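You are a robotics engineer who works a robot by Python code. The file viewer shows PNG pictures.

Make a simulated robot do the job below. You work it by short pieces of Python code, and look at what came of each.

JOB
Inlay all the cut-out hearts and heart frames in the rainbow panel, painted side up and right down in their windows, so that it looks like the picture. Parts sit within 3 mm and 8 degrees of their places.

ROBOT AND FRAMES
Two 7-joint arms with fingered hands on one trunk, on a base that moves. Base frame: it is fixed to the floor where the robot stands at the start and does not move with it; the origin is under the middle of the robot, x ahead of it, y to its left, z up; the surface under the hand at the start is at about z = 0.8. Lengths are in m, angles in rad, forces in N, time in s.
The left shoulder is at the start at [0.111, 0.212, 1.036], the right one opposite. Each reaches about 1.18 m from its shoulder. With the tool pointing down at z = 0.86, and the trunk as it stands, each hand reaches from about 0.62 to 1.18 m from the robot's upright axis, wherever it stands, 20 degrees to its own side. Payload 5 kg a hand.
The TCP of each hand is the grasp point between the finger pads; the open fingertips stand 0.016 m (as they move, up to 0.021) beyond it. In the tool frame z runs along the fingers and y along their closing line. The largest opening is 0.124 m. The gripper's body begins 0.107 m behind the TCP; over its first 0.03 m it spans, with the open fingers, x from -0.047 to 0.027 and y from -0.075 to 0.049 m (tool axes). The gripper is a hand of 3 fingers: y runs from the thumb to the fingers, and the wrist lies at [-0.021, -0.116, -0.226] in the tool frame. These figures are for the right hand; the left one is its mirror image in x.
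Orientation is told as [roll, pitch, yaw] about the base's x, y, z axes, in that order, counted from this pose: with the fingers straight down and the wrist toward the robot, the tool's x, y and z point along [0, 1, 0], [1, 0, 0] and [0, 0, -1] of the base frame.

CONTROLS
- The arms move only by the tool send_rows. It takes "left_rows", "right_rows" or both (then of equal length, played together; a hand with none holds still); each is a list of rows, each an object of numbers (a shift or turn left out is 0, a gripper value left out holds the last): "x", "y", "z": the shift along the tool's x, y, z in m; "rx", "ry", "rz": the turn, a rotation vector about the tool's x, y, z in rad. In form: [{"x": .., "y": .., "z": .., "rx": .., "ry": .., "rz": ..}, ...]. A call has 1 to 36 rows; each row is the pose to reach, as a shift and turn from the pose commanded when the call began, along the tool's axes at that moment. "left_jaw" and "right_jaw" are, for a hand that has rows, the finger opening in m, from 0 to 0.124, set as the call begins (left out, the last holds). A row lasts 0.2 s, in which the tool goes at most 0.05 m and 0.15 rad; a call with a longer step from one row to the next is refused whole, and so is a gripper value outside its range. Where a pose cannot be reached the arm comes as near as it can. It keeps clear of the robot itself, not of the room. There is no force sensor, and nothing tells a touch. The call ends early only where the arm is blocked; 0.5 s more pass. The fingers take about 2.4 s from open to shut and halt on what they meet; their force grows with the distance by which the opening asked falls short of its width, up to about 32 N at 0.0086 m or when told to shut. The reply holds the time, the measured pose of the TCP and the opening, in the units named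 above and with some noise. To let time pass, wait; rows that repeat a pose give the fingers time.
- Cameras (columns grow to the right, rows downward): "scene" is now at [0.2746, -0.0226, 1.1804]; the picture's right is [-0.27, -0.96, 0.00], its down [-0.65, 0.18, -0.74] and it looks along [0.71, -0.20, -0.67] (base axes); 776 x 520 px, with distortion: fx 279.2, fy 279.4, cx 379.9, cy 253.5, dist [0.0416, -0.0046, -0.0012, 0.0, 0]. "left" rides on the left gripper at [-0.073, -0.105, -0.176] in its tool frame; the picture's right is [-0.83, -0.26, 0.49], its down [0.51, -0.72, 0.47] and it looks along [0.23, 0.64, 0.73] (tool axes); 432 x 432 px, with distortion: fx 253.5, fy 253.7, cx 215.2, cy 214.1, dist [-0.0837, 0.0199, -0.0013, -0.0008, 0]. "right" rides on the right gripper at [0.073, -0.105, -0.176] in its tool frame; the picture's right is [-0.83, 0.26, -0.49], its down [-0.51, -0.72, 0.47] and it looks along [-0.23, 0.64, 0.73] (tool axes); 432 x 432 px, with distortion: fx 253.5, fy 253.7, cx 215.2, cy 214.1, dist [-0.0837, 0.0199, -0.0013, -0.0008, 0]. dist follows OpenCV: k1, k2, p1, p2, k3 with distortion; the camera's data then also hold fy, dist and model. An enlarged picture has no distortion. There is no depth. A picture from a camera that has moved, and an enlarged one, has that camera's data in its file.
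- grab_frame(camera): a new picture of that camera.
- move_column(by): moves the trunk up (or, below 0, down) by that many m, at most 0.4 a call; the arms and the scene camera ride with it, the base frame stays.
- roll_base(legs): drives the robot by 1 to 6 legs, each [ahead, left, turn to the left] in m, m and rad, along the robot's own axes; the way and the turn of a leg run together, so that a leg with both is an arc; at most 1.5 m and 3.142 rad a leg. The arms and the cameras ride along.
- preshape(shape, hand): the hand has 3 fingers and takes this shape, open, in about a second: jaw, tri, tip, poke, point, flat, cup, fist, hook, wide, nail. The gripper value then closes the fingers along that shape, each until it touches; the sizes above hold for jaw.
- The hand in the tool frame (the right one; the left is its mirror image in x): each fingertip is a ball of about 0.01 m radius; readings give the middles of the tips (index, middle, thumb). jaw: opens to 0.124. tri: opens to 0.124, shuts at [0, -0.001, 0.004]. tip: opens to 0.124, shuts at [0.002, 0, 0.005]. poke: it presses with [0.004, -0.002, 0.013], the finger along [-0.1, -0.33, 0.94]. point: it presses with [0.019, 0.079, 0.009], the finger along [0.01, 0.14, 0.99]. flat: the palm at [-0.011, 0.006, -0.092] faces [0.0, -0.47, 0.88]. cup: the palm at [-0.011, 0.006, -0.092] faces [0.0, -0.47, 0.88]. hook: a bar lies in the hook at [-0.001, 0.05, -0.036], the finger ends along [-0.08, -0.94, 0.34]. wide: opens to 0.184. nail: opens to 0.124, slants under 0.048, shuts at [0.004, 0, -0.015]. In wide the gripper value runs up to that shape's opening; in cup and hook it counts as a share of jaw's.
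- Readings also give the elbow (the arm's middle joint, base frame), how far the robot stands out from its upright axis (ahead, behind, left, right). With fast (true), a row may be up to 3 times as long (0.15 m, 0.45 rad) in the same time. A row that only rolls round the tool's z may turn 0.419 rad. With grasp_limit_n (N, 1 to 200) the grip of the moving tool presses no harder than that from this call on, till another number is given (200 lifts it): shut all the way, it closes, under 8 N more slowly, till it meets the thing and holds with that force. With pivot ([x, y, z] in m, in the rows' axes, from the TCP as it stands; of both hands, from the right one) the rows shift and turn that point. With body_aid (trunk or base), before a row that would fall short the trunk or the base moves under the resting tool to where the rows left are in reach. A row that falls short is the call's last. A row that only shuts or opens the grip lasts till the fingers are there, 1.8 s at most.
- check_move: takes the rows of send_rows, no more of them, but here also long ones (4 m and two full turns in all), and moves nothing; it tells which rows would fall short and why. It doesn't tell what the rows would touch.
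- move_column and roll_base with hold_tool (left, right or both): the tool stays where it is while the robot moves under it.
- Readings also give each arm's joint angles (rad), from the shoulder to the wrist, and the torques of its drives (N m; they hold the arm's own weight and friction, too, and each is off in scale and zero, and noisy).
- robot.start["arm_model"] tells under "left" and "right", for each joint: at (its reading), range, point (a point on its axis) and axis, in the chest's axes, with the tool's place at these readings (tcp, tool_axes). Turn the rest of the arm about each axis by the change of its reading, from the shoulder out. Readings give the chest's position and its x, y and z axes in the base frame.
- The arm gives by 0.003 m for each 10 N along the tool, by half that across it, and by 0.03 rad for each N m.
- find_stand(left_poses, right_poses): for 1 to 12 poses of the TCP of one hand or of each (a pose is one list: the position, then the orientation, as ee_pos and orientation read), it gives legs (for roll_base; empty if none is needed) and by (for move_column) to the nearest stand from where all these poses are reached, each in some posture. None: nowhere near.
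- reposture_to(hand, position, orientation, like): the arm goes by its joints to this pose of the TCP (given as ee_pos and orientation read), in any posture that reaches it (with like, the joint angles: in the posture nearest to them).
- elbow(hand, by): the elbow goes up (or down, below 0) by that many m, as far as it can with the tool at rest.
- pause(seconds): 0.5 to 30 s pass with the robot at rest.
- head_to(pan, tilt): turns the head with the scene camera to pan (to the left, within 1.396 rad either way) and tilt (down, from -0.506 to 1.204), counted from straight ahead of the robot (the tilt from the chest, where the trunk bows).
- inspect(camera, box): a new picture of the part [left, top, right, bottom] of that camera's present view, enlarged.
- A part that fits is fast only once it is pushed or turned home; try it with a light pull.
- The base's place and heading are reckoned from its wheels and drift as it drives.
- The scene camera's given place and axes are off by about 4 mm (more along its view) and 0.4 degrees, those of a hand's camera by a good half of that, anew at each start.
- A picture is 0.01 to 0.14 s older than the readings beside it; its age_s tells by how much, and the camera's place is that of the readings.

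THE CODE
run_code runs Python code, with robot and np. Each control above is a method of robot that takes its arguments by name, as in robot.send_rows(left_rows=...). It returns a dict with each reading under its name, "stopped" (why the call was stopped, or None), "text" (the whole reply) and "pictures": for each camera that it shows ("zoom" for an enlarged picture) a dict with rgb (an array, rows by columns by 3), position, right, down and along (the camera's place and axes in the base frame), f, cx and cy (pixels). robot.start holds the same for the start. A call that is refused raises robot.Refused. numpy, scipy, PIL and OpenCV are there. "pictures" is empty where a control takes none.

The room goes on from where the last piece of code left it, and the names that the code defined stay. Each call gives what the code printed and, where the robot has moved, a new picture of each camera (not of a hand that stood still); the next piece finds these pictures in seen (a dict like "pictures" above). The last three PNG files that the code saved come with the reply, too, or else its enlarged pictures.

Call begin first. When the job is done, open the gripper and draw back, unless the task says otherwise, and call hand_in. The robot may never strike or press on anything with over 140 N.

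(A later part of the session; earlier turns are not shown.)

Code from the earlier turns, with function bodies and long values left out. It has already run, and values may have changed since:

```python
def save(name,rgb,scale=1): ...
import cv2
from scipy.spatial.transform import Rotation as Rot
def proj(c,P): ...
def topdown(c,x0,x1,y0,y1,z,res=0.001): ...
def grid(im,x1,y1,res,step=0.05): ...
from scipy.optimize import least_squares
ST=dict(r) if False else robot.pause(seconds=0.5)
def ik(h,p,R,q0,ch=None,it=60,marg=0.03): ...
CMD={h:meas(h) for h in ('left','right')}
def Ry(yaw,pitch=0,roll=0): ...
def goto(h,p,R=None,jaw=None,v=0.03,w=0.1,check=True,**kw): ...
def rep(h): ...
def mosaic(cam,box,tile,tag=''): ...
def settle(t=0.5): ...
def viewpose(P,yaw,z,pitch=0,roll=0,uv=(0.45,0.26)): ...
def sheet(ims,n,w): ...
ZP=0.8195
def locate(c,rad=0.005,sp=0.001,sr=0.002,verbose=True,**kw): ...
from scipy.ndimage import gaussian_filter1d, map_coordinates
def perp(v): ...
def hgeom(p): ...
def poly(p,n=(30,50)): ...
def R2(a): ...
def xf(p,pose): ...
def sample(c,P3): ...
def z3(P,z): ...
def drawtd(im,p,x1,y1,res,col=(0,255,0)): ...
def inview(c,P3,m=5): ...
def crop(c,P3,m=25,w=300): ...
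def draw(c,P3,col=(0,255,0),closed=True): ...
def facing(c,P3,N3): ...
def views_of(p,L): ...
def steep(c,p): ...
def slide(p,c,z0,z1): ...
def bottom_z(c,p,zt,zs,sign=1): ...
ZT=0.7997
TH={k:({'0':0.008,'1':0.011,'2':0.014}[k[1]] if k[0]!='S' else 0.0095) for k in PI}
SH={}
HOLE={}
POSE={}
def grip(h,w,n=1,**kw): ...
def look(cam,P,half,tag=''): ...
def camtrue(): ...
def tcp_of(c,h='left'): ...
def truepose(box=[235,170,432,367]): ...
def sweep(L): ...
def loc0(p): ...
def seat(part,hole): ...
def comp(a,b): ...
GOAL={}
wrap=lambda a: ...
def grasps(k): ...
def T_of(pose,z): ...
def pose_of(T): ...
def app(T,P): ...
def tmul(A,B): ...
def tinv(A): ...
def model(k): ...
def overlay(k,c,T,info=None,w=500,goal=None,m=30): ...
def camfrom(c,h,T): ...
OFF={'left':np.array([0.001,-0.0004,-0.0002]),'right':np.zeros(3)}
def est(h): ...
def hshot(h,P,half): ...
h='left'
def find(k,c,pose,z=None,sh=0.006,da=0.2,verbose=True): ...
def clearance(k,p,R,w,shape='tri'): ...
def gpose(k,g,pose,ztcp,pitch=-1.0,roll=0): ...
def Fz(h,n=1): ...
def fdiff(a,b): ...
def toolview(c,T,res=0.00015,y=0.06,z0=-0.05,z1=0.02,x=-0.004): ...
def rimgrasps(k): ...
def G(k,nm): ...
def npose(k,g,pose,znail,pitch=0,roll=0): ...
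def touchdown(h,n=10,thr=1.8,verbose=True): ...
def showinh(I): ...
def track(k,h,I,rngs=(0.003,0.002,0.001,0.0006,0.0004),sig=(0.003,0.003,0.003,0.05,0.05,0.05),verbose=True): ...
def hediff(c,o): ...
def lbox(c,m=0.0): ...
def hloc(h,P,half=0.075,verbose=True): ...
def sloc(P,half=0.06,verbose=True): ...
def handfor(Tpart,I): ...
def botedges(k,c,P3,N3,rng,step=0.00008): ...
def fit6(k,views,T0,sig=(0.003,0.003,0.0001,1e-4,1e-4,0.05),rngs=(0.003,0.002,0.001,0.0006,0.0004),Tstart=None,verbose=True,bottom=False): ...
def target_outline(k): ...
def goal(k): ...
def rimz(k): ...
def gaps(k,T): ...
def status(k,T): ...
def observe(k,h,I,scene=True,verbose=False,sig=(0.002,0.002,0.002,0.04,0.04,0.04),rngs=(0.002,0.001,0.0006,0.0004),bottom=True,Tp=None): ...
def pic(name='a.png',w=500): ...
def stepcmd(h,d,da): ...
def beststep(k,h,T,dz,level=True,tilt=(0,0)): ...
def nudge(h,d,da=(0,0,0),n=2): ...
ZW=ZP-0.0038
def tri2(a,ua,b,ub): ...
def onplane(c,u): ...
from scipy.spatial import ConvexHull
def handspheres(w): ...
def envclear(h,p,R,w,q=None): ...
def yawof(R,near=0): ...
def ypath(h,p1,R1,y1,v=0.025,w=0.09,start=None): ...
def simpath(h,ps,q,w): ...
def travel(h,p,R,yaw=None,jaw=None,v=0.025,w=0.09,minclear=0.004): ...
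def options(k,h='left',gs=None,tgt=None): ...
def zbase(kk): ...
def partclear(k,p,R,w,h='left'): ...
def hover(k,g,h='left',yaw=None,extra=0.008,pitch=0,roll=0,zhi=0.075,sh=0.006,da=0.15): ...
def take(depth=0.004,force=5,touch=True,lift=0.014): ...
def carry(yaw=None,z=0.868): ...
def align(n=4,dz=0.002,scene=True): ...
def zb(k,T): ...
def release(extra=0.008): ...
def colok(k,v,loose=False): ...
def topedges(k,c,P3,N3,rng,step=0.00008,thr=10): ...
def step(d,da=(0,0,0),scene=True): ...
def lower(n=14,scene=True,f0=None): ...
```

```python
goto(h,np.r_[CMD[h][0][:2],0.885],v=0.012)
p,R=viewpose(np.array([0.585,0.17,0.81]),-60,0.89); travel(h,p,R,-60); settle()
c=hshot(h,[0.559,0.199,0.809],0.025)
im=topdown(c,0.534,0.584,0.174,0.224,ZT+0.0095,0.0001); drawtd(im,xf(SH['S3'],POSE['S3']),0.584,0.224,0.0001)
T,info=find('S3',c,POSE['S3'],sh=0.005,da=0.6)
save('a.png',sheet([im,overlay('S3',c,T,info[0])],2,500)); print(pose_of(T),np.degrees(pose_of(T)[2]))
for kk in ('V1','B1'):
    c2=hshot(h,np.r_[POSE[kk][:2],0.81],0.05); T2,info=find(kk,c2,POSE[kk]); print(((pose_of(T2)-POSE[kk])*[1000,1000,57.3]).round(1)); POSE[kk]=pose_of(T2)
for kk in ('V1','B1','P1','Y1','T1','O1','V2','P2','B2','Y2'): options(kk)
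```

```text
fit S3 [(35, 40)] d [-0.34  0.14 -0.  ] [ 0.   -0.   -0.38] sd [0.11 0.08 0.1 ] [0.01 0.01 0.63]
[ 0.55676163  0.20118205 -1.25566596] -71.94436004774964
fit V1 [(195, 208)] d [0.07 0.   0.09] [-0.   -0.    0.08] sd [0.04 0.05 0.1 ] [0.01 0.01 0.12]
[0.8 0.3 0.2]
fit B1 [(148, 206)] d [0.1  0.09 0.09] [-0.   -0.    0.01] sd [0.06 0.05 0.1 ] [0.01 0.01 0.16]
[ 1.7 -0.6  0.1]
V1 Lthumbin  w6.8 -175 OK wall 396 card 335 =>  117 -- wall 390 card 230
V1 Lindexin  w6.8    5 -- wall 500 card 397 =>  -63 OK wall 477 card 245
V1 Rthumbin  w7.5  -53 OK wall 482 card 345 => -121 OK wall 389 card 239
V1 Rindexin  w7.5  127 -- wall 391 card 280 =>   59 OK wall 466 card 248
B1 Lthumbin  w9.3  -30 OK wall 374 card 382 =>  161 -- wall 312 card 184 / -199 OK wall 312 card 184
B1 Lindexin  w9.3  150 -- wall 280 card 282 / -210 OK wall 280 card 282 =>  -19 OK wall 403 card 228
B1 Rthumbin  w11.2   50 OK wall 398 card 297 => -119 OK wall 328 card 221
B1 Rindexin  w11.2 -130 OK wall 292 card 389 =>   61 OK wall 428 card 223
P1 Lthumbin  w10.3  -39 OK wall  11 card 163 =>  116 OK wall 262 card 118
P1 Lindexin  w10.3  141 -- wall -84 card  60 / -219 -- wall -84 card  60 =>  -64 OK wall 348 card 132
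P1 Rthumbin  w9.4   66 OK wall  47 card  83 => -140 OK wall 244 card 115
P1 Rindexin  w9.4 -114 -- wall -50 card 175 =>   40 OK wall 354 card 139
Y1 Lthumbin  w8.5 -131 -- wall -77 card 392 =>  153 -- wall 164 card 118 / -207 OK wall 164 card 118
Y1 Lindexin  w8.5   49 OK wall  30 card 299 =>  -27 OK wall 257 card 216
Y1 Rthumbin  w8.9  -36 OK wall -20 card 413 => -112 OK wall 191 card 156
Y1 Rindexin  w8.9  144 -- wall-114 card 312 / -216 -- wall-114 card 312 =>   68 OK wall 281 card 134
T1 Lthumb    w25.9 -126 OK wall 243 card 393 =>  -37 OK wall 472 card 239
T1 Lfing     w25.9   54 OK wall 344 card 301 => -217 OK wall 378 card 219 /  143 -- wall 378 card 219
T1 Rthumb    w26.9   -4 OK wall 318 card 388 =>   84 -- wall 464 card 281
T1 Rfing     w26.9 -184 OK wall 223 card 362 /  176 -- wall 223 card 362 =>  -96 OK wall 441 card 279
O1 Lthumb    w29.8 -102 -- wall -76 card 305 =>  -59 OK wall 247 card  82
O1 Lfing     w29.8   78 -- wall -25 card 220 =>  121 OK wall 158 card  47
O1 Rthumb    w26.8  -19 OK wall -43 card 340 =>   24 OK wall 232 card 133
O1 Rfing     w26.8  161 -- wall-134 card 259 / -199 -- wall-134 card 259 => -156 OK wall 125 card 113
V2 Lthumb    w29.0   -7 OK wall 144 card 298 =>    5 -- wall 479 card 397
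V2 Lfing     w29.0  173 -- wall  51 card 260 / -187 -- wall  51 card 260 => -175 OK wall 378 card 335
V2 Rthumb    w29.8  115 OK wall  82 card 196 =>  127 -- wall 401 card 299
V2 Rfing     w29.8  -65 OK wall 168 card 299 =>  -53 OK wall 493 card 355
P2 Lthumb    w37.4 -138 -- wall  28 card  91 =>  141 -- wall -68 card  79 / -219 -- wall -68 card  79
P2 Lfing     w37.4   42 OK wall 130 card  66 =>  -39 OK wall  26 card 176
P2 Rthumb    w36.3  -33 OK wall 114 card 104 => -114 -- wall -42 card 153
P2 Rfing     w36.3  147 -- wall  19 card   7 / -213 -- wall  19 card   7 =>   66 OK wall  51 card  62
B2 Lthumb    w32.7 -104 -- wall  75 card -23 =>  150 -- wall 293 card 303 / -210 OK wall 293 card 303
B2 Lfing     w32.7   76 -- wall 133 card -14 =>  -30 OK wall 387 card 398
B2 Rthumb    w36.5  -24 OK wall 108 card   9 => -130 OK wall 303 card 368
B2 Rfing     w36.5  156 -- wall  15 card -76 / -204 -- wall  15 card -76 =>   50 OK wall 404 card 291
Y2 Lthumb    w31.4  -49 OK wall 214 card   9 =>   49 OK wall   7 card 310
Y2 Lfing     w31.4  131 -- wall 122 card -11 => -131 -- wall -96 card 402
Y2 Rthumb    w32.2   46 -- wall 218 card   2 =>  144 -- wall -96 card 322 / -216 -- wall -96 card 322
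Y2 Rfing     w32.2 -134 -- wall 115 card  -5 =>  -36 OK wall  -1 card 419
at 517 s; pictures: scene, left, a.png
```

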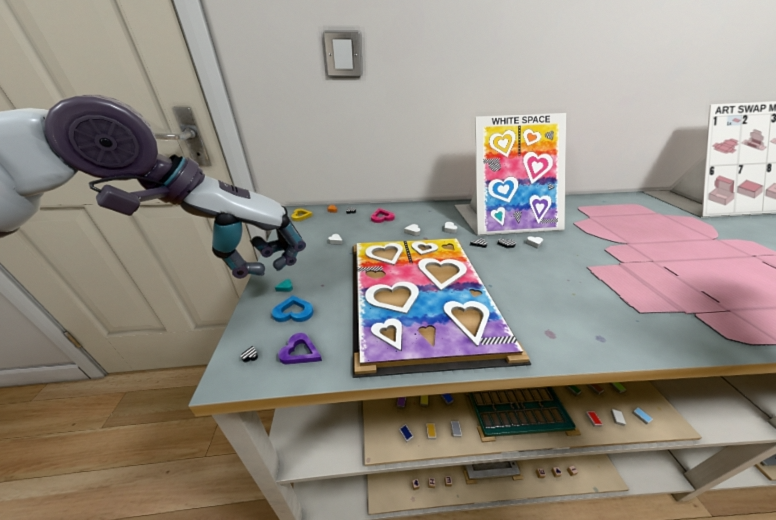

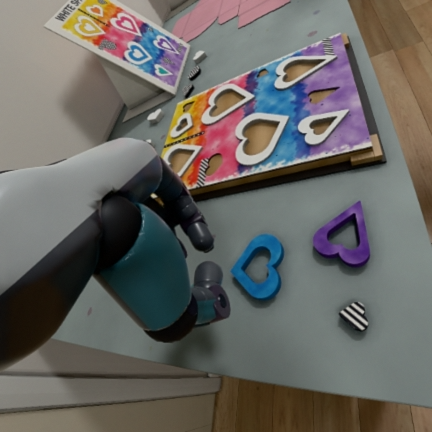

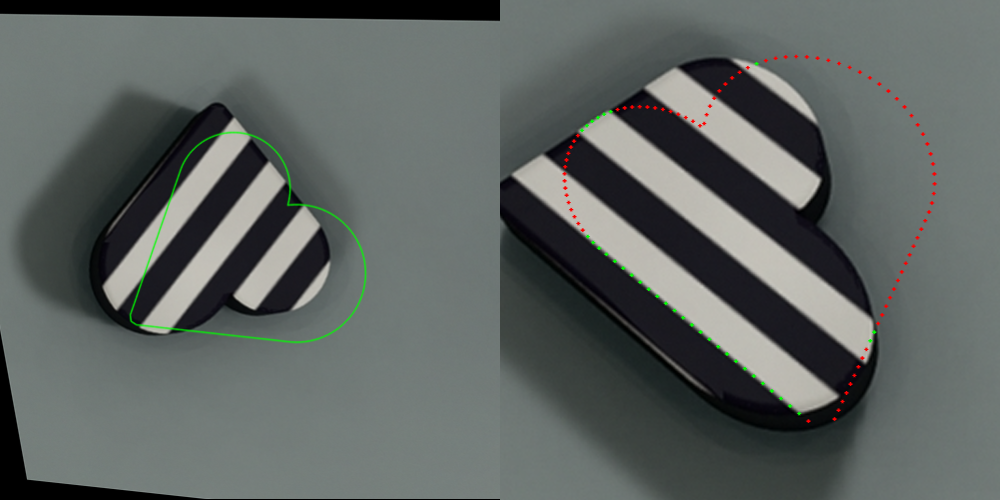

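```python
STR={}
_fit6=fit6
def stripe_phase(k,P):
    a,per,ph,duty=STR[k]; return ((P@np.array([np.cos(a),np.sin(a)])-ph)/per)%1   # white where < duty
def inside(k,P,m):
    Q=(poly(SH[k])*1000).astype(np.float32); return np.array([cv2.pointPolygonTest(Q,(float(x*1000),float(y*1000)),True) for x,y in P])>m*1000
_SM={}
def smodel(k):
    key=(k,str(STR.get(k)),SH[k].tobytes())
    if key in _SM: return _SM[key]
    P,Nn=model(k); n=len(P)
    if k in STR:
        a,per,ph,duty=STR[k]; u=np.array([np.cos(a),np.sin(a)]); cls=np.zeros(n,int)
        fs=np.array([stripe_phase(k,P+Nn*d) for d in (0,-0.0005,-0.0009)]); m=0.00025/per
        cls[((fs>m)&(fs<duty-m)).all(0)]=1; cls[((fs>duty+m)&(fs<1-m)).all(0)]=-1
        Q=[];M=[]
        for i in range(-12,13):
            for s,sg in ((ph+i*per,-1),(ph+(i+duty)*per,1)):
                for t in np.arange(-0.04,0.04,0.002): Q.append(s*u+t*perp(u)); M.append(sg*u)
        Q=np.array(Q);M=np.array(M); ok=inside(k,Q,0.0015); Q=Q[ok];M=M[ok]
    else: cls=np.full(n,2); Q=np.zeros((0,2)); M=np.zeros((0,2))
    _SM[key]=(P,Nn,cls,Q,M); return _SM[key]
def sedges(c,P3,N3,rng,cls,step=0.00008,inner_black_only=False):
    s=np.arange(-rng-0.0008,rng+0.0008,step); v,ok=sample(c,P3[:,None,:]+s[None,:,None]*N3[:,None,:])
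    vs=gaussian_filter1d(v,1.5,axis=1); g=np.linalg.norm(gaussian_filter1d(v,2,axis=1,order=1),axis=2)*(0.0005/step)
    pk=np.zeros_like(g,bool); pk[:,1:-1]=(g[:,1:-1]>=g[:,2:])&(g[:,1:-1]>g[:,:-2]); pk&=(np.abs(s)<=rng)[None]&(g>14)
    vi=np.roll(vs,6,axis=1); vo=np.roll(vs,-6,axis=1); cl=cls[:,None]
    wh=(vi.min(2)>55)&(vi.min(2)>0.65*vi.max(2))&(vo.min(2)<0.85*vi.min(2))
    bl=(vi.max(2)<62)&(vo.max(2)>vi.max(2)+18)
    st=wh&(vo.max(2)<0.5*vi.max(2))
    pk&=((cl==1)&wh)|((cl==-1)&bl)|((cl==2)&(wh|bl))|((cl==3)&st)
    kk=np.where(pk,np.sqrt(g)*np.exp(-0.5*(s/rng*1.5)**2),-9).argmax(1).clip(1,len(s)-2); i=np.arange(len(kk)); good=pk[i,kk]&ok.all(1)
    a,b,d=g[i,kk-1],g[i,kk],g[i,kk+1]; return s[kk]+step*np.clip(0.5*(a-d)/(a-2*b+d-1e-9),-1,1),good
def fit6(k,views,T0,sig=(0.003,0.003,0.0001,1e-4,1e-4,0.05),rngs=(0.003,0.002,0.001,0.0006,0.0004),Tstart=None,verbose=True,bottom=False):
    if k[0]!='S': return _fit6(k,views,T0,sig,rngs,Tstart,verbose,bottom)
    P,Nn,cls,Q,M=smodel(k); h=TH[k]-0.0001; sig=np.array(sig); piv=np.array([0,0,h]); tl=lambda N: z3(np.c_[-N[:,1],N[:,0]],0)
    def mk(x):
        R=Rot.from_rotvec(x[3:]).as_matrix()@T0[1]; return T0[0]+T0[1]@piv+x[:3]-R@piv,R
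    x=np.zeros(6)
    for rng in rngs:
        T=mk(x); obs=[[],[],[]]
        for c in views:
            fa=facing(c,app(T,z3(P,h)),z3(Nn,0)@T[1].T); ct=np.where((fa>0)&(cls==-1),0,np.where((fa>0)&(cls==2),1,cls))
            cb=np.where((fa*TH[k]>0.0012)&(app(T,z3(P,0))[:,2]>(ZP-0.0002 if T[0][2]>ZT+0.012 and T[0][2]<ZP+0.002 and np.linalg.norm(T[0][:2]-GOAL[k][:2])<0.01 else 0)),-1,0)
            for j,(PL,NL,cl,w,r) in enumerate(((z3(P,h),Nn,ct,1,rng),(z3(P,0.0001),Nn,cb,0.8,rng),(z3(Q,h+0.0001),M,np.full(len(Q),3),0.7,min(rng,0.002)))):
                if len(PL)==0 or (j==2 and rng>0.002): continue
                P3=app(T,PL); N3=z3(NL,0)@T[1].T; off,good=sedges(c,P3,N3,r,cl); E=P3+N3*off[:,None]
                n=np.cross(tl(NL)@T[1].T,E-c['position']); n/=np.linalg.norm(n,axis=1,keepdims=True); obs[j].append((PL,good,n,E,w))
        ob=obs[0]+obs[1]+obs[2]
        def f(x):
            Tx=mk(x); r=np.concatenate([((app(Tx,Q_)-E)*n).sum(1)[good]*w for Q_,good,n,E,w in ob])
            sc=max(0.0001,rng*0.2); r=np.sign(r)*np.sqrt(np.log1p((r/sc)**2))*sc/0.00025
            return np.r_[r,x/sig]
        s=least_squares(f,x,x_scale=0.001); x=s.x
    T=mk(x); info=[]
    for Q_,good,n,E,w in ob:
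        r=((app(T,Q_)-E)*n).sum(1); info.append((good&(np.abs(r)<0.00018),E,good,Q_))
    nv=len(views); info=[tuple(np.concatenate([info[j][a] for j in range(i,len(info),nv)]) for a in range(4)) for i in range(nv)]+info
    sd=np.sqrt(np.diag(np.linalg.pinv(s.jac.T@s.jac)))
    if verbose: print('fit',k,[(int(i[0].sum()),int(i[2].sum())) for i in info[nv:]],'d',(x[:3]*1000).round(2),np.degrees(x[3:]).round(2),'sd',(sd[:3]*1000).round(2),np.degrees(sd[3:]).round(2))
    return T,info
_overlay=overlay
def overlay(k,c,T,info=None,w=500,goal=None,m=30):
    if k[0]!='S' or info is None: return _overlay(k,c,T,info,w,goal,m)
    d=crop(c,np.r_[app(T,z3(poly(SH[k]),TH[k])),app(T,z3(poly(SH[k]),0))],m=m,w=w); uv=proj(d,app(T,info[3])); n=len(model(k)[0])
    for j,(a,i,g) in enumerate(zip(uv,info[0],info[2])):
        if i or g or j<n: cv2.circle(d['rgb'],tuple((a*16).round().astype(int).tolist()),18,(0,255,0) if i else (255,0,0) if g else (255,200,0),-1,cv2.LINE_AA,4)
    return d['rgb']
def pose_clicks(k,tip,cleft):
    t=SH[k][6:8]; cl=hgeom(SH[k])[-1]; a=np.arctan2(*(cleft-tip)[::-1])-np.arctan2(*(cl-t)[::-1])
    return np.r_[(tip+cleft)/2-R2(a)@(t+cl)/2,a]
def learn_stripes(k,c,T):
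    g=np.arange(-0.03,0.03,0.0002); P=np.stack(np.meshgrid(g,g),-1).reshape(-1,2); P=P[::1]
    msk=np.zeros((len(g),len(g)),np.uint8); cv2.fillPoly(msk,[((poly(SH[k])+0.03)/0.0002).round().astype(np.int32)],1); msk=cv2.erode(msk,np.ones((7,7))).ravel()>0
    v,_=sample(c,app(T,z3(P,TH[k])).reshape(len(g),len(g),3)); v=v.mean(2).ravel()[msk]; P=P[msk]
    lo,hi=np.percentile(v,[15,85]); y=((v-lo)/(hi-lo)).clip(0,1)
    best=max(((abs(((y-0.5)*np.exp(2j*np.pi*(P@[np.cos(a),np.sin(a)])/per)).sum()),a,per) for a in np.radians(np.arange(0,180,2)) for per in np.arange(0.004,0.0085,0.0002)))
    _,a,per=best; ph=np.angle(((y-0.5)*np.exp(2j*np.pi*(P@[np.cos(a),np.sin(a)])/per)).sum())/(2*np.pi)*per-per/4
    def f(x):
        u=((P@[np.cos(x[0]),np.sin(x[0])]-x[2])/x[1]-x[3]/2+0.5)%1-0.5
        return 1/(1+np.exp((np.abs(u)-x[3]/2)*x[1]/0.00008))-y
    s=least_squares(f,[a,per,ph,0.5],x_scale=[0.01,1e-4,1e-4,0.01]); STR[k]=tuple(s.x); print('stripes',np.degrees(s.x[0]).round(2),(s.x[1:3]*1000).round(3),s.x[3].round(3),'rms',s.fun.std().round(3))
W_=lambda u,v: np.array([0.584-v*0.0001,0.224-u*0.0001])
k='S3'; POSE[k]=pose_clicks(k,W_(218,108),W_(226,295))
T,info=fit6(k,[c],T_of(POSE[k],ZT),rngs=(0.001,0.0007,0.0005,0.0004)); a=overlay(k,c,T,info[0])
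learn_stripes(k,c,T); T,info=fit6(k,[c],T,rngs=(0.0005,0.0004)); POSE[k]=pose_of(T)
save('a.png',sheet([a,overlay(k,c,T,info[0])],2,500)); options(k)
```

```text
fit S3 [(69, 71), (0, 0)] d [ 0.09 -0.29  0.  ] [-0.    0.    1.82] sd [0.05 0.05 0.1 ] [0.01 0.01 0.42]
stripes 47.85 [ 5.456 -0.094] 0.483 rms 0.012
fit S3 [(43, 43), (0, 0), (44, 44)] d [ 0.01  0.01 -0.  ] [-0.    0.    0.08] sd [0.05 0.05 0.1 ] [0.01 0.01 0.38]
S3 Lthumb    w21.3  129 -- wall 400 card 329 =>  -79 OK wall 391 card 197
S3 Lfing     w21.3  -51 OK wall 492 card 435 =>  101 OK wall 347 card 193
S3 Rthumb    w20.3 -129 OK wall 399 card 423 =>   23 OK wall 393 card 166
S3 Rfing     w20.3   51 OK wall 503 card 361 => -157 OK wall 284 card 151
at 517 s; pictures: a.png
```

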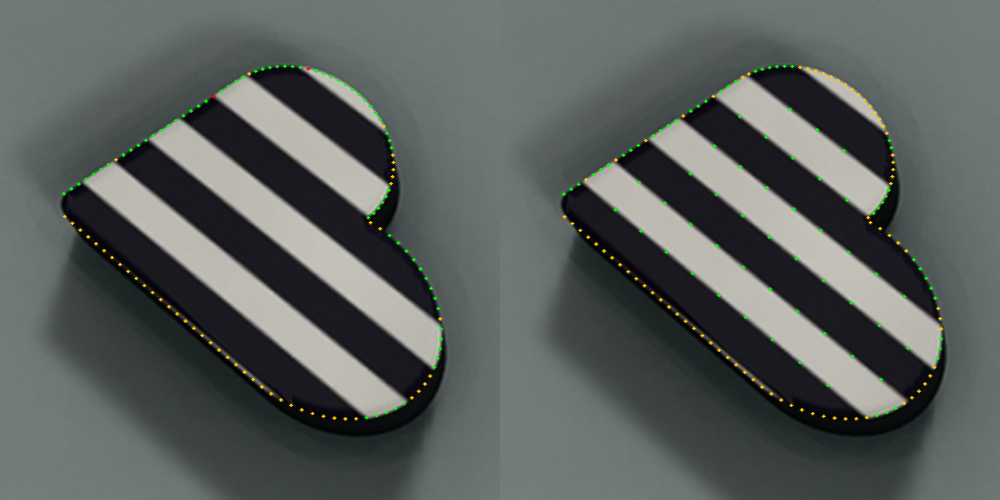

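```python
_find=find
def find(k,c,pose,z=None,sh=0.006,da=0.2,verbose=True):
    if k[0]!='S': return _find(k,c,pose,z,sh,da,verbose)
    best=None
    for dx,dy in ((0,0),(1,0),(-1,0),(0,1),(0,-1)):
        T,info=fit6(k,[c],T_of(pose+np.array([dx,dy,0])*0.002,ZT if z is None else z),rngs=(0.0025,0.0015,0.001,0.0006,0.0004),verbose=False)
        if best is None or info[0][0].sum()>best[1][0][0].sum(): best=(T,info)
    return best
hover('S3','Rthumb',yaw=-129); take(force=6,depth=0.0045,touch=False)
```

```text
clear [(52.7, 'V1'), (55.0, 'B1'), (17.6, 'V1'), (13.6, 'V1')] [0.399 0.423]
moved [-0.2 -0.4] 0.1 dz 0.3 inl 99
width 0.0108 [[-0.0056, 0.0136, -0.0138], [0.0117, -0.0032, -0.0711], [-0.0024, -0.0189, -0.0164]] F 3.5
fit S3 [(27, 27), (26, 26), (32, 32)] d [0.39 3.61 0.19] [ 0.99  0.29 -6.67] sd [0.1  0.44 0.64] [0.72 0.97 0.68]
  inhand [-8.71 -4.84 -0.17] [ -1.    -0.27 -53.6 ]
fit S3 [(24, 24), (16, 16), (32, 32)] d [0.03 0.1  0.13] [ 0.13 -0.25  0.03] sd [0.12 0.54 0.81] [0.92 1.32 0.71]
  inhand [-9.17 -5.56 -0.46] [ -2.59   0.44 -54.06]
width 0.0102 part bottom z 14.8
at 533 s; pictures: scene, left, a.png
```

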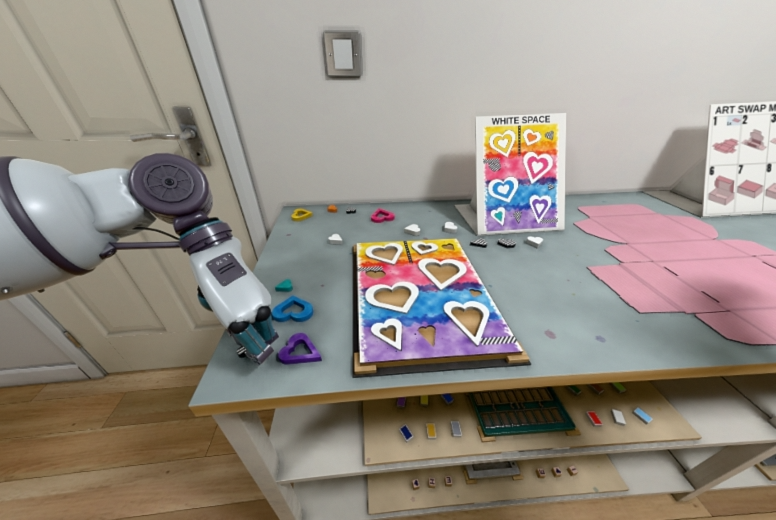

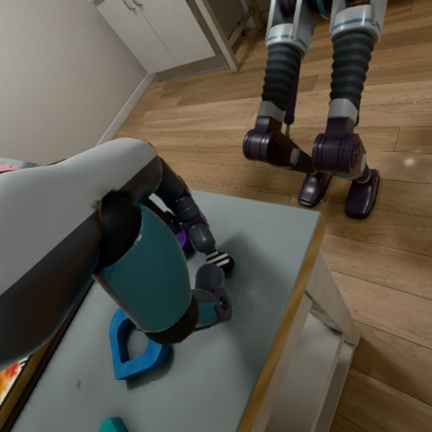

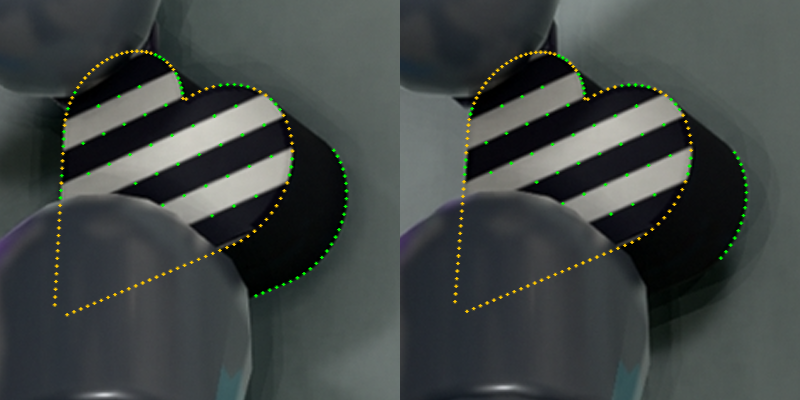

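```python
def observe(k,h,I,scene=True,verbose=False,sig=(0.002,0.002,0.002,0.04,0.04,0.04),rngs=(0.002,0.001,0.0006,0.0004),bottom=True,Tp=None):
    P=(Tp or tmul(est(h),I))[0]; half=np.linalg.norm(poly(SH[k]),axis=1).max()
    c=hloc(h,P,max(0.07,half+0.015),verbose); Th=tcp_of(c,h)
    if c.get('located'): OFF[h]=Th[0]-CMD[h][0]
    if half<0.04: c=camfrom(look(h,P+[0,0,TH[k]/2],max(0.03,half+0.008)),h,Th)
    views=[c]
    if scene:
        cs=sloc(P,0.06,verbose)
        if cs.get('located'): views.append(cs)
    T,info=fit6(k,views,Tp or tmul(Th,I),sig=sig,rngs=rngs,bottom=bottom)
    status(k,T); observe.last=(k,views,T,info); observe.Th=Th
    return T,tmul(tinv(Th),T)
carry(yaw=28); align()
```

```text
put at [ 0.684 -0.177  0.833] [ 1.2 -2.4 30.5]
fit S3 [(26, 26), (27, 27), (32, 32)] d [ 0.17  0.1  -0.39] [-0.4   0.03 -0.03] sd [0.33 0.55 0.85] [0.78 1.13 0.7 ]
  inhand [-9.23 -5.42 -0.07] [ -2.98   0.3  -54.08]
fit S3 [(27, 28), (2, 3), (20, 20), (1, 3), (32, 32), (12, 12)] d [ 0.1   0.16 -0.31] [0.01 0.09 0.19] sd [0.12 0.17 0.24] [0.62 0.99 0.67]
  S3 err xy [0.67 0.6 ] yaw 0.38 | tilt(rx,ry) [0.  0.1] | bottom over rim 13.4..13.4 (floor -3.8) | margin -0.45
  step [ -1.  -1. -11.] [0.  0.  0.5] -> margin -0.07
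fit S3 [(30, 31), (20, 20), (16, 27), (11, 29), (32, 32), (14, 16)] d [ 0.19  0.86 -1.38] [ 1.66 -2.27 -0.14] sd [0.07 0.07 0.11] [0.56 0.78 0.51]
  S3 err xy [0.25 0.51] yaw 0.74 | tilt(rx,ry) [ 1.7 -2.2] | bottom over rim 0.5..1.5 (floor -3.8) | margin -0.14
  step [0. 0. 1.] [-0.5  3.  -0.5] -> margin -0.01
fit S3 [(30, 31), (13, 19), (5, 26), (25, 26), (32, 32), (12, 14)] d [ 0.09  0.21 -0.37] [ 0.26 -1.23 -0.19] sd [0.07 0.07 0.09] [0.6  0.73 0.48]
  S3 err xy [0.48 0.84] yaw 0.09 | tilt(rx,ry) [-0.1 -1.3] | bottom over rim 1.8..2.4 (floor -3.8) | margin -0.52
  step [ 0. -1.  0.] [ 1.  1. -1.] -> margin 0.06
fit S3 [(30, 31), (12, 18), (18, 27), (25, 27), (32, 32), (11, 14)] d [-0.06 -0.08  0.14] [-0.25 -0.05 -0.02] sd [0.07 0.06 0.09] [0.62 0.66 0.47]
  S3 err xy [-0.02 -0.38] yaw -1.00 | tilt(rx,ry) [-0.2  0. ] | bottom over rim 2.1..2.1 (floor -3.8) | margin 0.04
  step [0. 0. 0.] [0.  0.  0.5] -> margin 0.06
at 551 s; pictures: scene, left, a.png
```

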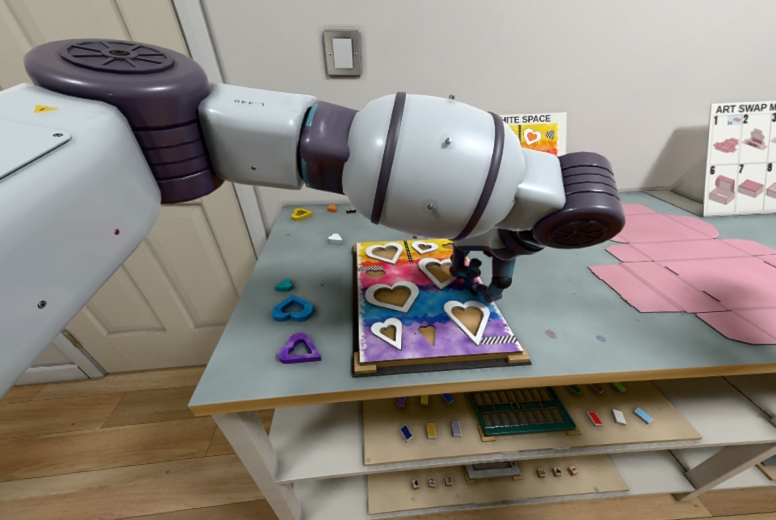

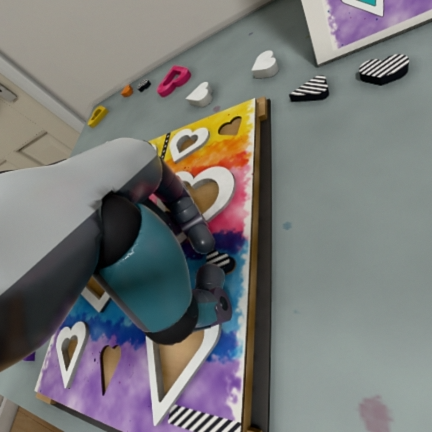

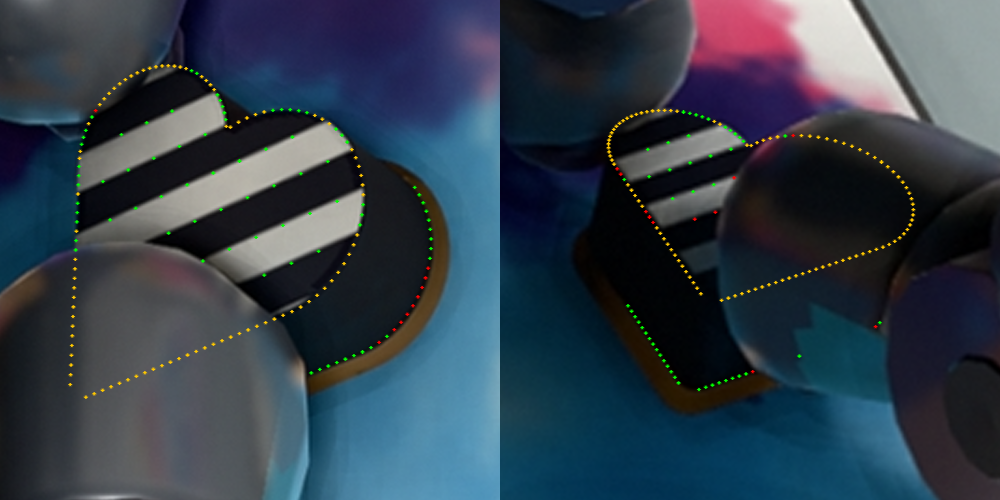

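```python
if lower(): release()
```

```text
fit S3 [(29, 30), (13, 19), (16, 28), (25, 27), (32, 32), (11, 14)] d [ 0.01  0.02 -0.09] [0.08 0.07 0.13] sd [0.07 0.06 0.09] [0.62 0.66 0.48]
  S3 err xy [-0.07 -0.3 ] yaw -0.83 | tilt(rx,ry) [0.  0.1] | bottom over rim 1.1..1.2 (floor -3.8) | margin 0.11
  F -1.2 lag 0.0 [ 0.  0. -1.] 0.0 [ 1.3 -0.7  0.4]
fit S3 [(31, 32), (15, 20), (1, 25), (17, 24), (32, 32), (12, 14)] d [-0.01  0.    0.04] [ 0.02 -0.11 -0.03] sd [0.07 0.06 0.09] [0.62 0.71 0.49]
  S3 err xy [-0.11 -0.34] yaw -0.88 | tilt(rx,ry) [0.1 0. ] | bottom over rim 0.1..0.1 (floor -3.8) | margin 0.05
  F -0.1 lag 0.0 [ 0.  0. -1.] 0.0 [ 1.3 -0.7  0.4]
fit S3 [(31, 31), (19, 19), (0, 0), (0, 0), (32, 32), (13, 14)] d [-0.01 -0.07  0.22] [-0.05  1.25  0.22] sd [0.07 0.07 0.12] [0.58 0.85 0.52]
  S3 err xy [-0.34 -0.5 ] yaw -0.62 | tilt(rx,ry) [-0.1  1.3] | bottom over rim -0.9..-0.5 (floor -3.8) | margin -0.19
  F -0.9 lag 0.5 [ 0.  0. -1.] 0.0 [ 1.3 -0.8  0.3]
fit S3 [(32, 32), (20, 20), (0, 0), (0, 0), (32, 32), (14, 14)] d [-0.04 -0.11  0.14] [ 0.06  0.17 -0.06] sd [0.07 0.07 0.12] [0.58 0.83 0.52]
  S3 err xy [ 0.16 -0.38] yaw 0.59 | tilt(rx,ry) [0.1 1.3] | bottom over rim -1.0..-0.5 (floor -3.8) | margin 0.02
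  F 0.1 lag 0.5 [0. 0. 0.] 1.5 [ 1.6 -0.6  0.1]
fit S3 [(31, 32), (19, 19), (0, 0), (0, 0), (32, 32), (14, 14)] d [ 0.03  0.1  -0.14] [0.03 0.05 0.03] sd [0.07 0.07 0.12] [0.59 0.84 0.52]
  S3 err xy [ 0.05 -0.03] yaw 0.70 | tilt(rx,ry) [0.2 1.6] | bottom over rim -2.0..-1.4 (floor -3.8) | margin 0.35
  F -0.4 lag 0.4 [ 0.  0. -1.] 0.0 [ 1.5 -0.3  0.4]
fit S3 [(31, 31), (18, 18), (0, 0), (0, 0), (32, 32), (14, 14)] d [ 0.04  0.06 -0.11] [ 0.12 -0.06  0.  ] sd [0.07 0.07 0.12] [0.61 0.86 0.53]
  S3 err xy [0.15 0.1 ] yaw 0.71 | tilt(rx,ry) [0.1 1.5] | bottom over rim -3.0..-2.4 (floor -3.8) | margin 0.24
  F -0.8 lag 0.3 [ 0.  0. -1.] 0.0 [ 1.5 -0.3  0.4]
SEATED
fit S3 [(33, 33), (34, 37), (0, 0), (0, 0), (44, 44), (44, 44)] d [ 0.31 -0.15  0.37] [-0.27  0.4  -0.66] sd [0.06 0.05 0.08] [0.46 0.55 0.4 ]
  S3 err xy [ 0.39 -0.1 ] yaw 0.05 | tilt(rx,ry) [-0.3  0.4] | bottom over rim -3.5..-3.4 (floor -3.8) | margin 0.05
DONE S3 7
at 560 s; pictures: scene, left, a.png
```

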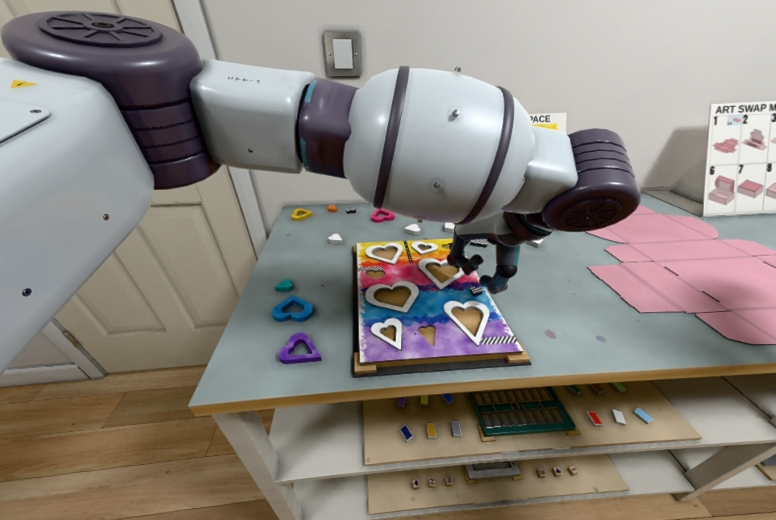

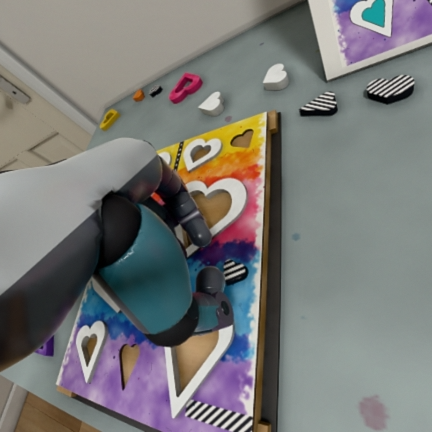

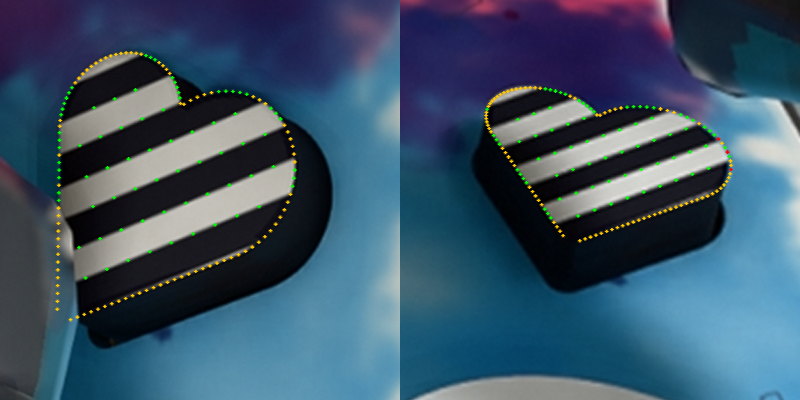

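```python
goto(h,np.r_[CMD[h][0][:2],0.885],v=0.012)
travel(h,[0.83,-0.25,0.90],Ry(0),0); settle(); rep(h)
c=camfrom(mosaic('left',[200,100,432,332],116),'left',est('left')); o=locate(c)
im=topdown(c,0.80,1.02,-0.46,-0.14,ZT+0.002,0.0003); save('a.png',grid(im,1.02,-0.14,0.0003))
ims=[]
for kk in ('S4','S2'):
    c=hshot(h,np.r_[POSE[kk][:2],0.809],0.03); T,info=find(kk,c,POSE[kk]); learn_stripes(kk,c,T); T,info=fit6(kk,[c],T,rngs=(0.0005,0.0004))
    print(((pose_of(T)-POSE[kk])*[1000,1000,57.3]).round(1)); POSE[kk]=pose_of(T); ims.append(overlay(kk,c,T,info[0],w=400))
for kk in ('Y2','B2'):
    c=hshot(h,np.r_[POSE[kk][:2],0.814],0.03); T,info=find(kk,c,POSE[kk]); print(((pose_of(T)-POSE[kk])*[1000,1000,57.3]).round(1)); ims.append(overlay(kk,c,T,info[0],w=400))
    if info[0][0].sum()>60: POSE[kk]=pose_of(T)
save('b.png',sheet(ims,4,400))
```

```text
left p [ 0.8301 -0.2516  0.9007] rpy [-0.1  0.1  0.2] err mm [ 0.1 -1.6  0.7] deg [-0.06  0.06  0.17] w 0.0226 q [2.492, 0.03, -1.691, 1.388, 1.194, -1.379, 1.422] chest [0.0957, 0.0005, 1.0465]
locate: few 2
stripes 44.35 [ 5.422 -2.781] 0.482 rms 0.017
fit S4 [(43, 50), (55, 57), (103, 103)] d [-0.03 -0.03  0.01] [-0.    0.   -0.01] sd [0.07 0.06 0.1 ] [0.01 0.01 0.18]
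[0.3 0.7 0.4]
stripes 48.5 [5.42  0.967] 0.484 rms 0.018
fit S2 [(46, 46), (61, 61), (136, 136)] d [-0.03  0.01  0.01] [ 0.    0.   -0.02] sd [0.07 0.05 0.1 ] [0.01 0.01 0.2 ]
[ 0.1  1.  -1.5]
fit Y2 [(120, 120)] d [ 0.15 -0.04 -0.04] [ 0.    0.   -0.08] sd [0.08 0.05 0.1 ] [0.01 0.01 0.28]
[ 0.2  0.4 -1.9]
fit B2 [(30, 34)] d [-0.16  0.01 -0.  ] [-0.    0.   -1.14] sd [0.17 0.12 0.1 ] [0.01 0.01 0.9 ]
[ 0.5  0.4 -0.1]
at 564 s; pictures: scene, left, a.png, b.png
```

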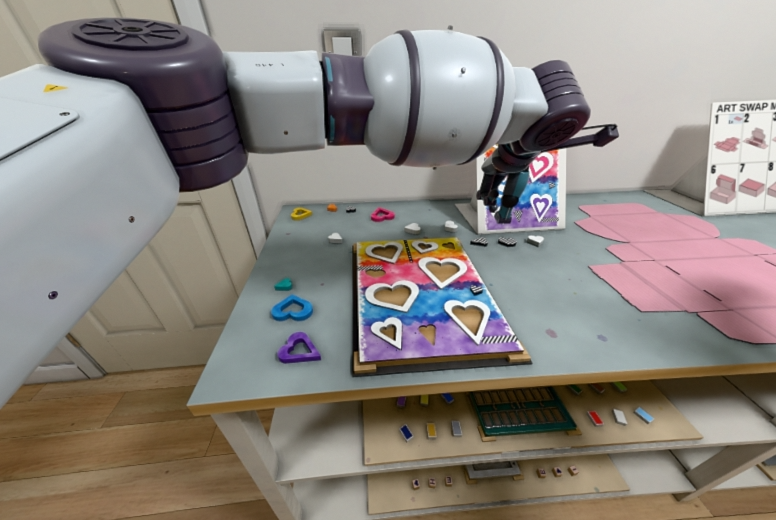

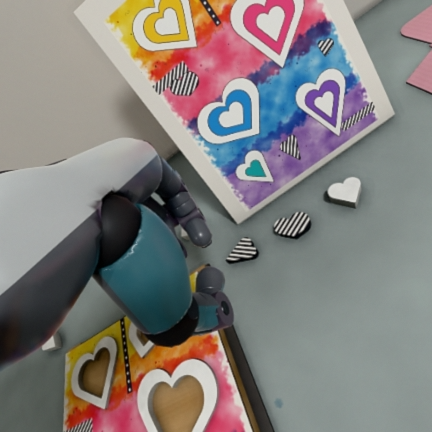

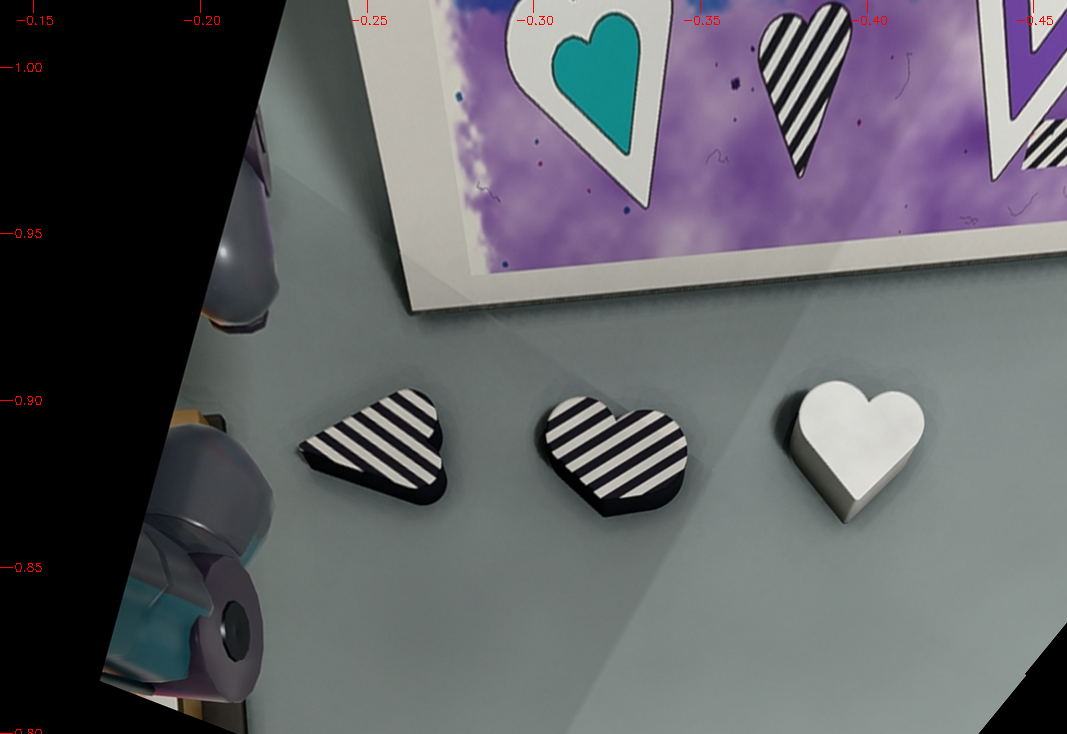

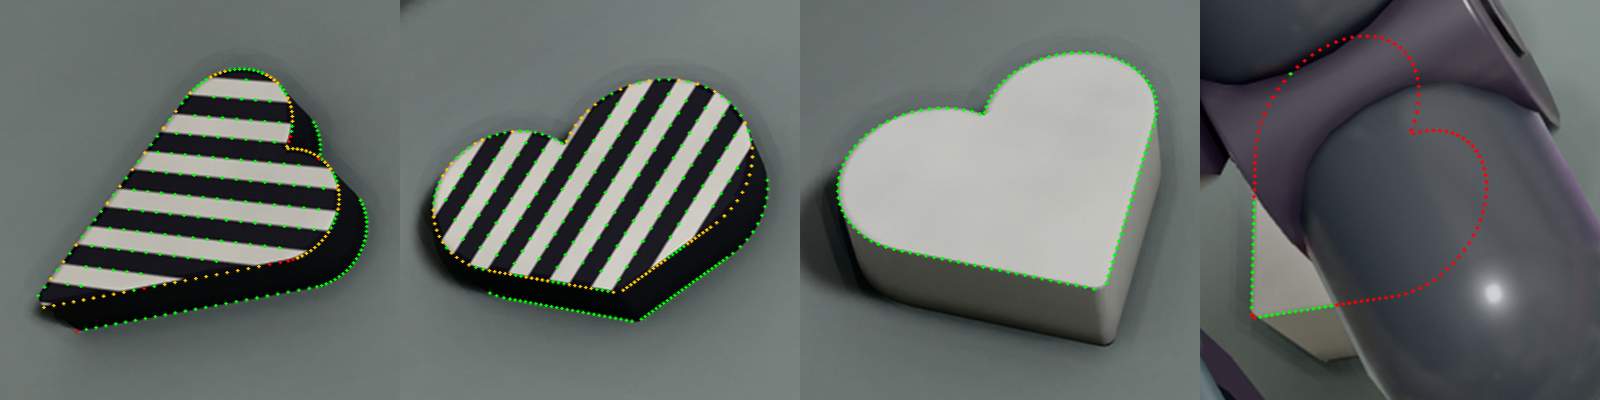

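```python
CARD=ConvexHull(np.array([[0.922,-0.261,0.8],[0.943,-0.503,0.8],[1.068,-0.247,1.068],[1.090,-0.492,1.068],[1.105,-0.240,0.8],[1.125,-0.49,0.8],[1.105,-0.244,1.068],[1.125,-0.49,1.068]])).equations
def options(k,h='left',gs=None,tgt=None,pitch=0,roll=0):
    gs=gs or (rimgrasps(k) if k in HOLE else grasps(k)); tg=GOAL[k] if tgt is None else tgt
    for g in gs:
        w=g['w']+0.008; res=[]
        for j,(pose,z) in enumerate(((POSE[k],ZT+TH[k]-0.004),(tg,ZW+TH[k]-0.004))):
            p,R=npose(k,g,pose,z,pitch,roll); y=yawof(R); out=[]
            for yy in sorted({y,y-360 if y>95 else y}):
                q0,ok=ik(h,np.array([0.8,0,0.87]),Ry(0),[2.55,0.5,-1.8,1.9,1.15,-1.35,1.5] if h=='left' else ST['right_joint angles'])
                q,ok,mw,mc=simpath(h,ypath(h,p,R,yy,0.06,0.25,start=(np.array([0.8,0,0.87]),Ry(0),0)),q0,w); a,b=envclear(h,p,R,w,q if ok else None)
                out.append('%4.0f %s'%(yy,'OK' if ok else '--'))
            res.append('/'.join(out)+' wall%4.0f card%4.0f'%(min(a,0.999)*1000,b*1000)+' nb %s'%(min(partclear(k,p,R,w,h)),) if j==0 else '/'.join(out))
        print(k,'%-9s w%.1f'%(g['name'],g['w']*1000),' => '.join(res))
for kk in ('S4','S2','Y2','B2','P2','V2'): options(kk)
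g=G('S2','Lthumb'); g['mid']=g['mid']+0.002*perp(g['n'])*np.sign(perp(g['n'])@(SH['S2'][0:2]-SH['S2'][6:8]))
p,R=npose('S2',g,POSE['S2'],0.87); travel(h,p-[0.03,0,0],R,-41,jaw=g['w']+0.005)
hover('S2',g,yaw=-41,extra=0.005,zhi=0.055)
```

```text
S4 Lthumb    w28.5 -152 -- wall  93 card -21 nb (16.7, 'B2') =>  -56 OK
S4 Lfing     w28.5   28 OK wall 200 card   8 nb (21.9, 'B2') => -236 OK/ 124 --
S4 Rthumb    w27.6  -19 OK wall 191 card -10 nb (22.4, 'panel') =>   77 --
S4 Rfing     w27.6 -199 --/ 161 -- wall 100 card -14 nb (27.7, 'S2') => -103 OK
S2 Lthumb    w31.3  -43 OK wall 210 card   8 nb (15.1, 'Y2') =>  -35 OK
S2 Lfing     w31.3 -223 --/ 137 -- wall 116 card -14 nb (15.3, 'Y2') => -215 OK/ 145 --
S2 Rthumb    w31.0    8 OK wall 200 card  -8 nb (33.1, 'S4') =>   16 OK
S2 Rfing     w31.0 -172 -- wall  98 card -16 nb (33.3, 'S4') => -164 OK
Y2 Lthumb    w31.4  -51 OK wall 215 card  16 nb (21.8, 'S2') =>  -27 OK
Y2 Lfing     w31.4 -231 --/ 129 -- wall 123 card  -4 nb (21.3, 'S2') => -207 OK/ 153 --
Y2 Rthumb    w32.2   44 -- wall 217 card   7 nb (24.3, 'S2') =>   68 OK
Y2 Rfing     w32.2 -136 -- wall 113 card  -1 nb (24.8, 'S2') => -112 OK
B2 Lthumb    w32.7 -104 -- wall  75 card -17 nb (25.9, 'P2') =>  -18 OK
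B2 Lfing     w32.7   76 -- wall 133 card -11 nb (31.5, 'P2') => -198 OK/ 162 --
B2 Rthumb    w36.5  -24 OK wall 108 card  11 nb (14.6, 'panel') =>   61 OK
B2 Rfing     w36.5 -204 --/ 156 -- wall  15 card -70 nb (20.3, 'panel') => -119 OK
P2 Lthumb    w37.4 -138 -- wall  28 card  93 nb (13.8, 'panel') =>  -65 OK
P2 Lfing     w37.4   42 OK wall 130 card  72 nb (7.7, 'panel') => -245 --/ 115 OK
P2 Rthumb    w36.3  -33 OK wall 114 card 106 nb (16.2, 'panel') =>   40 OK
P2 Rfing     w36.3 -213 --/ 147 -- wall  19 card   9 nb (21.2, 'panel') => -140 OK
V2 Lthumb    w29.0   -7 OK wall 144 card 300 nb (49.3, 'panel') =>  -63 OK
V2 Lfing     w29.0 -187 --/ 173 -- wall  51 card 261 nb (49.3, 'panel') => -243 OK/ 117 --
V2 Rthumb    w29.8 -245 --/ 115 OK wall  82 card 198 nb (43.7, 'panel') =>   59 OK
V2 Rfing     w29.8  -65 OK wall 168 card 302 nb (45.6, 'panel') => -121 OK
clear [(28.2, 'S4'), (28.8, 'S4'), (19.5, 'Y2'), (16.8, 'Y2')] [0.208 0.007]
moved [-0.3 -0.2] 0.2 dz 0.2 inl 159
at 570 s; pictures: scene, left, a.png
```

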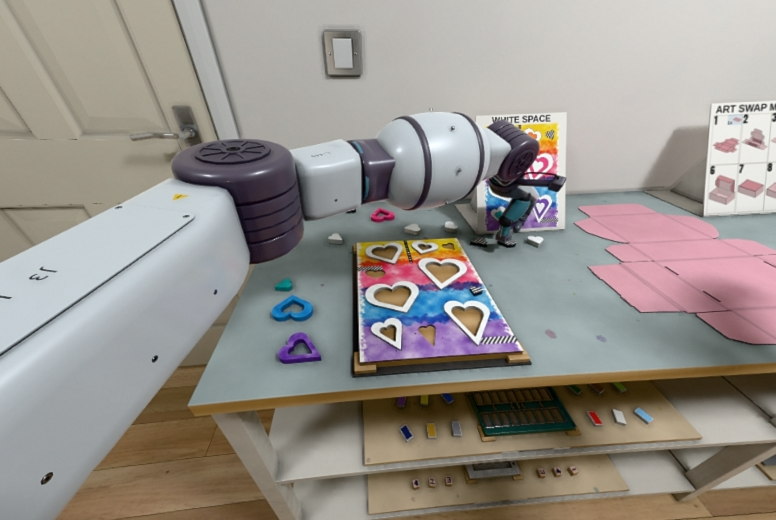

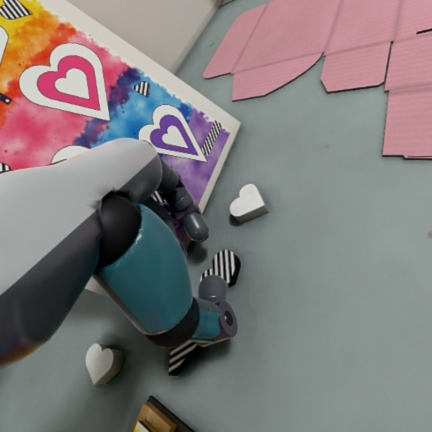

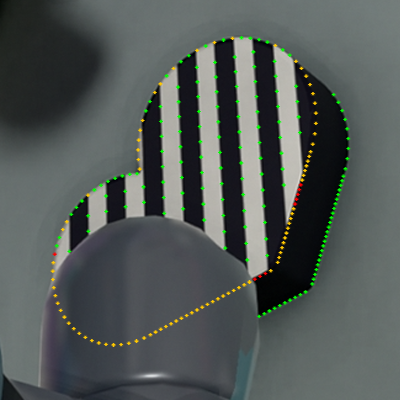

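```python
take(force=6,depth=0.0042,touch=False)
```

```text
width 0.0231 [[-0.0042, 0.0203, -0.0146], [0.0119, -0.0046, -0.0669], [-0.0031, -0.0234, -0.0166]] F 2.0
fit S2 [(19, 25), (30, 30), (109, 110)] d [-1.48  0.2  -0.63] [-0.65  0.1  -5.83] sd [0.35 0.13 0.47] [0.95 0.63 0.71]
  inhand [-0.66 -2.7   1.06] [-0.65 -0.13 20.16]
fit S2 [(18, 24), (13, 14), (109, 109)] d [ 0.86 -0.38 -0.97] [1.82 0.36 1.08] sd [0.45 0.17 0.58] [1.19 0.64 0.82]
  inhand [-1.32 -3.11  1.92] [-0.95  0.53 18.54]
width 0.0211 part bottom z 12.7
at 580 s; pictures: scene, left, a.png
```

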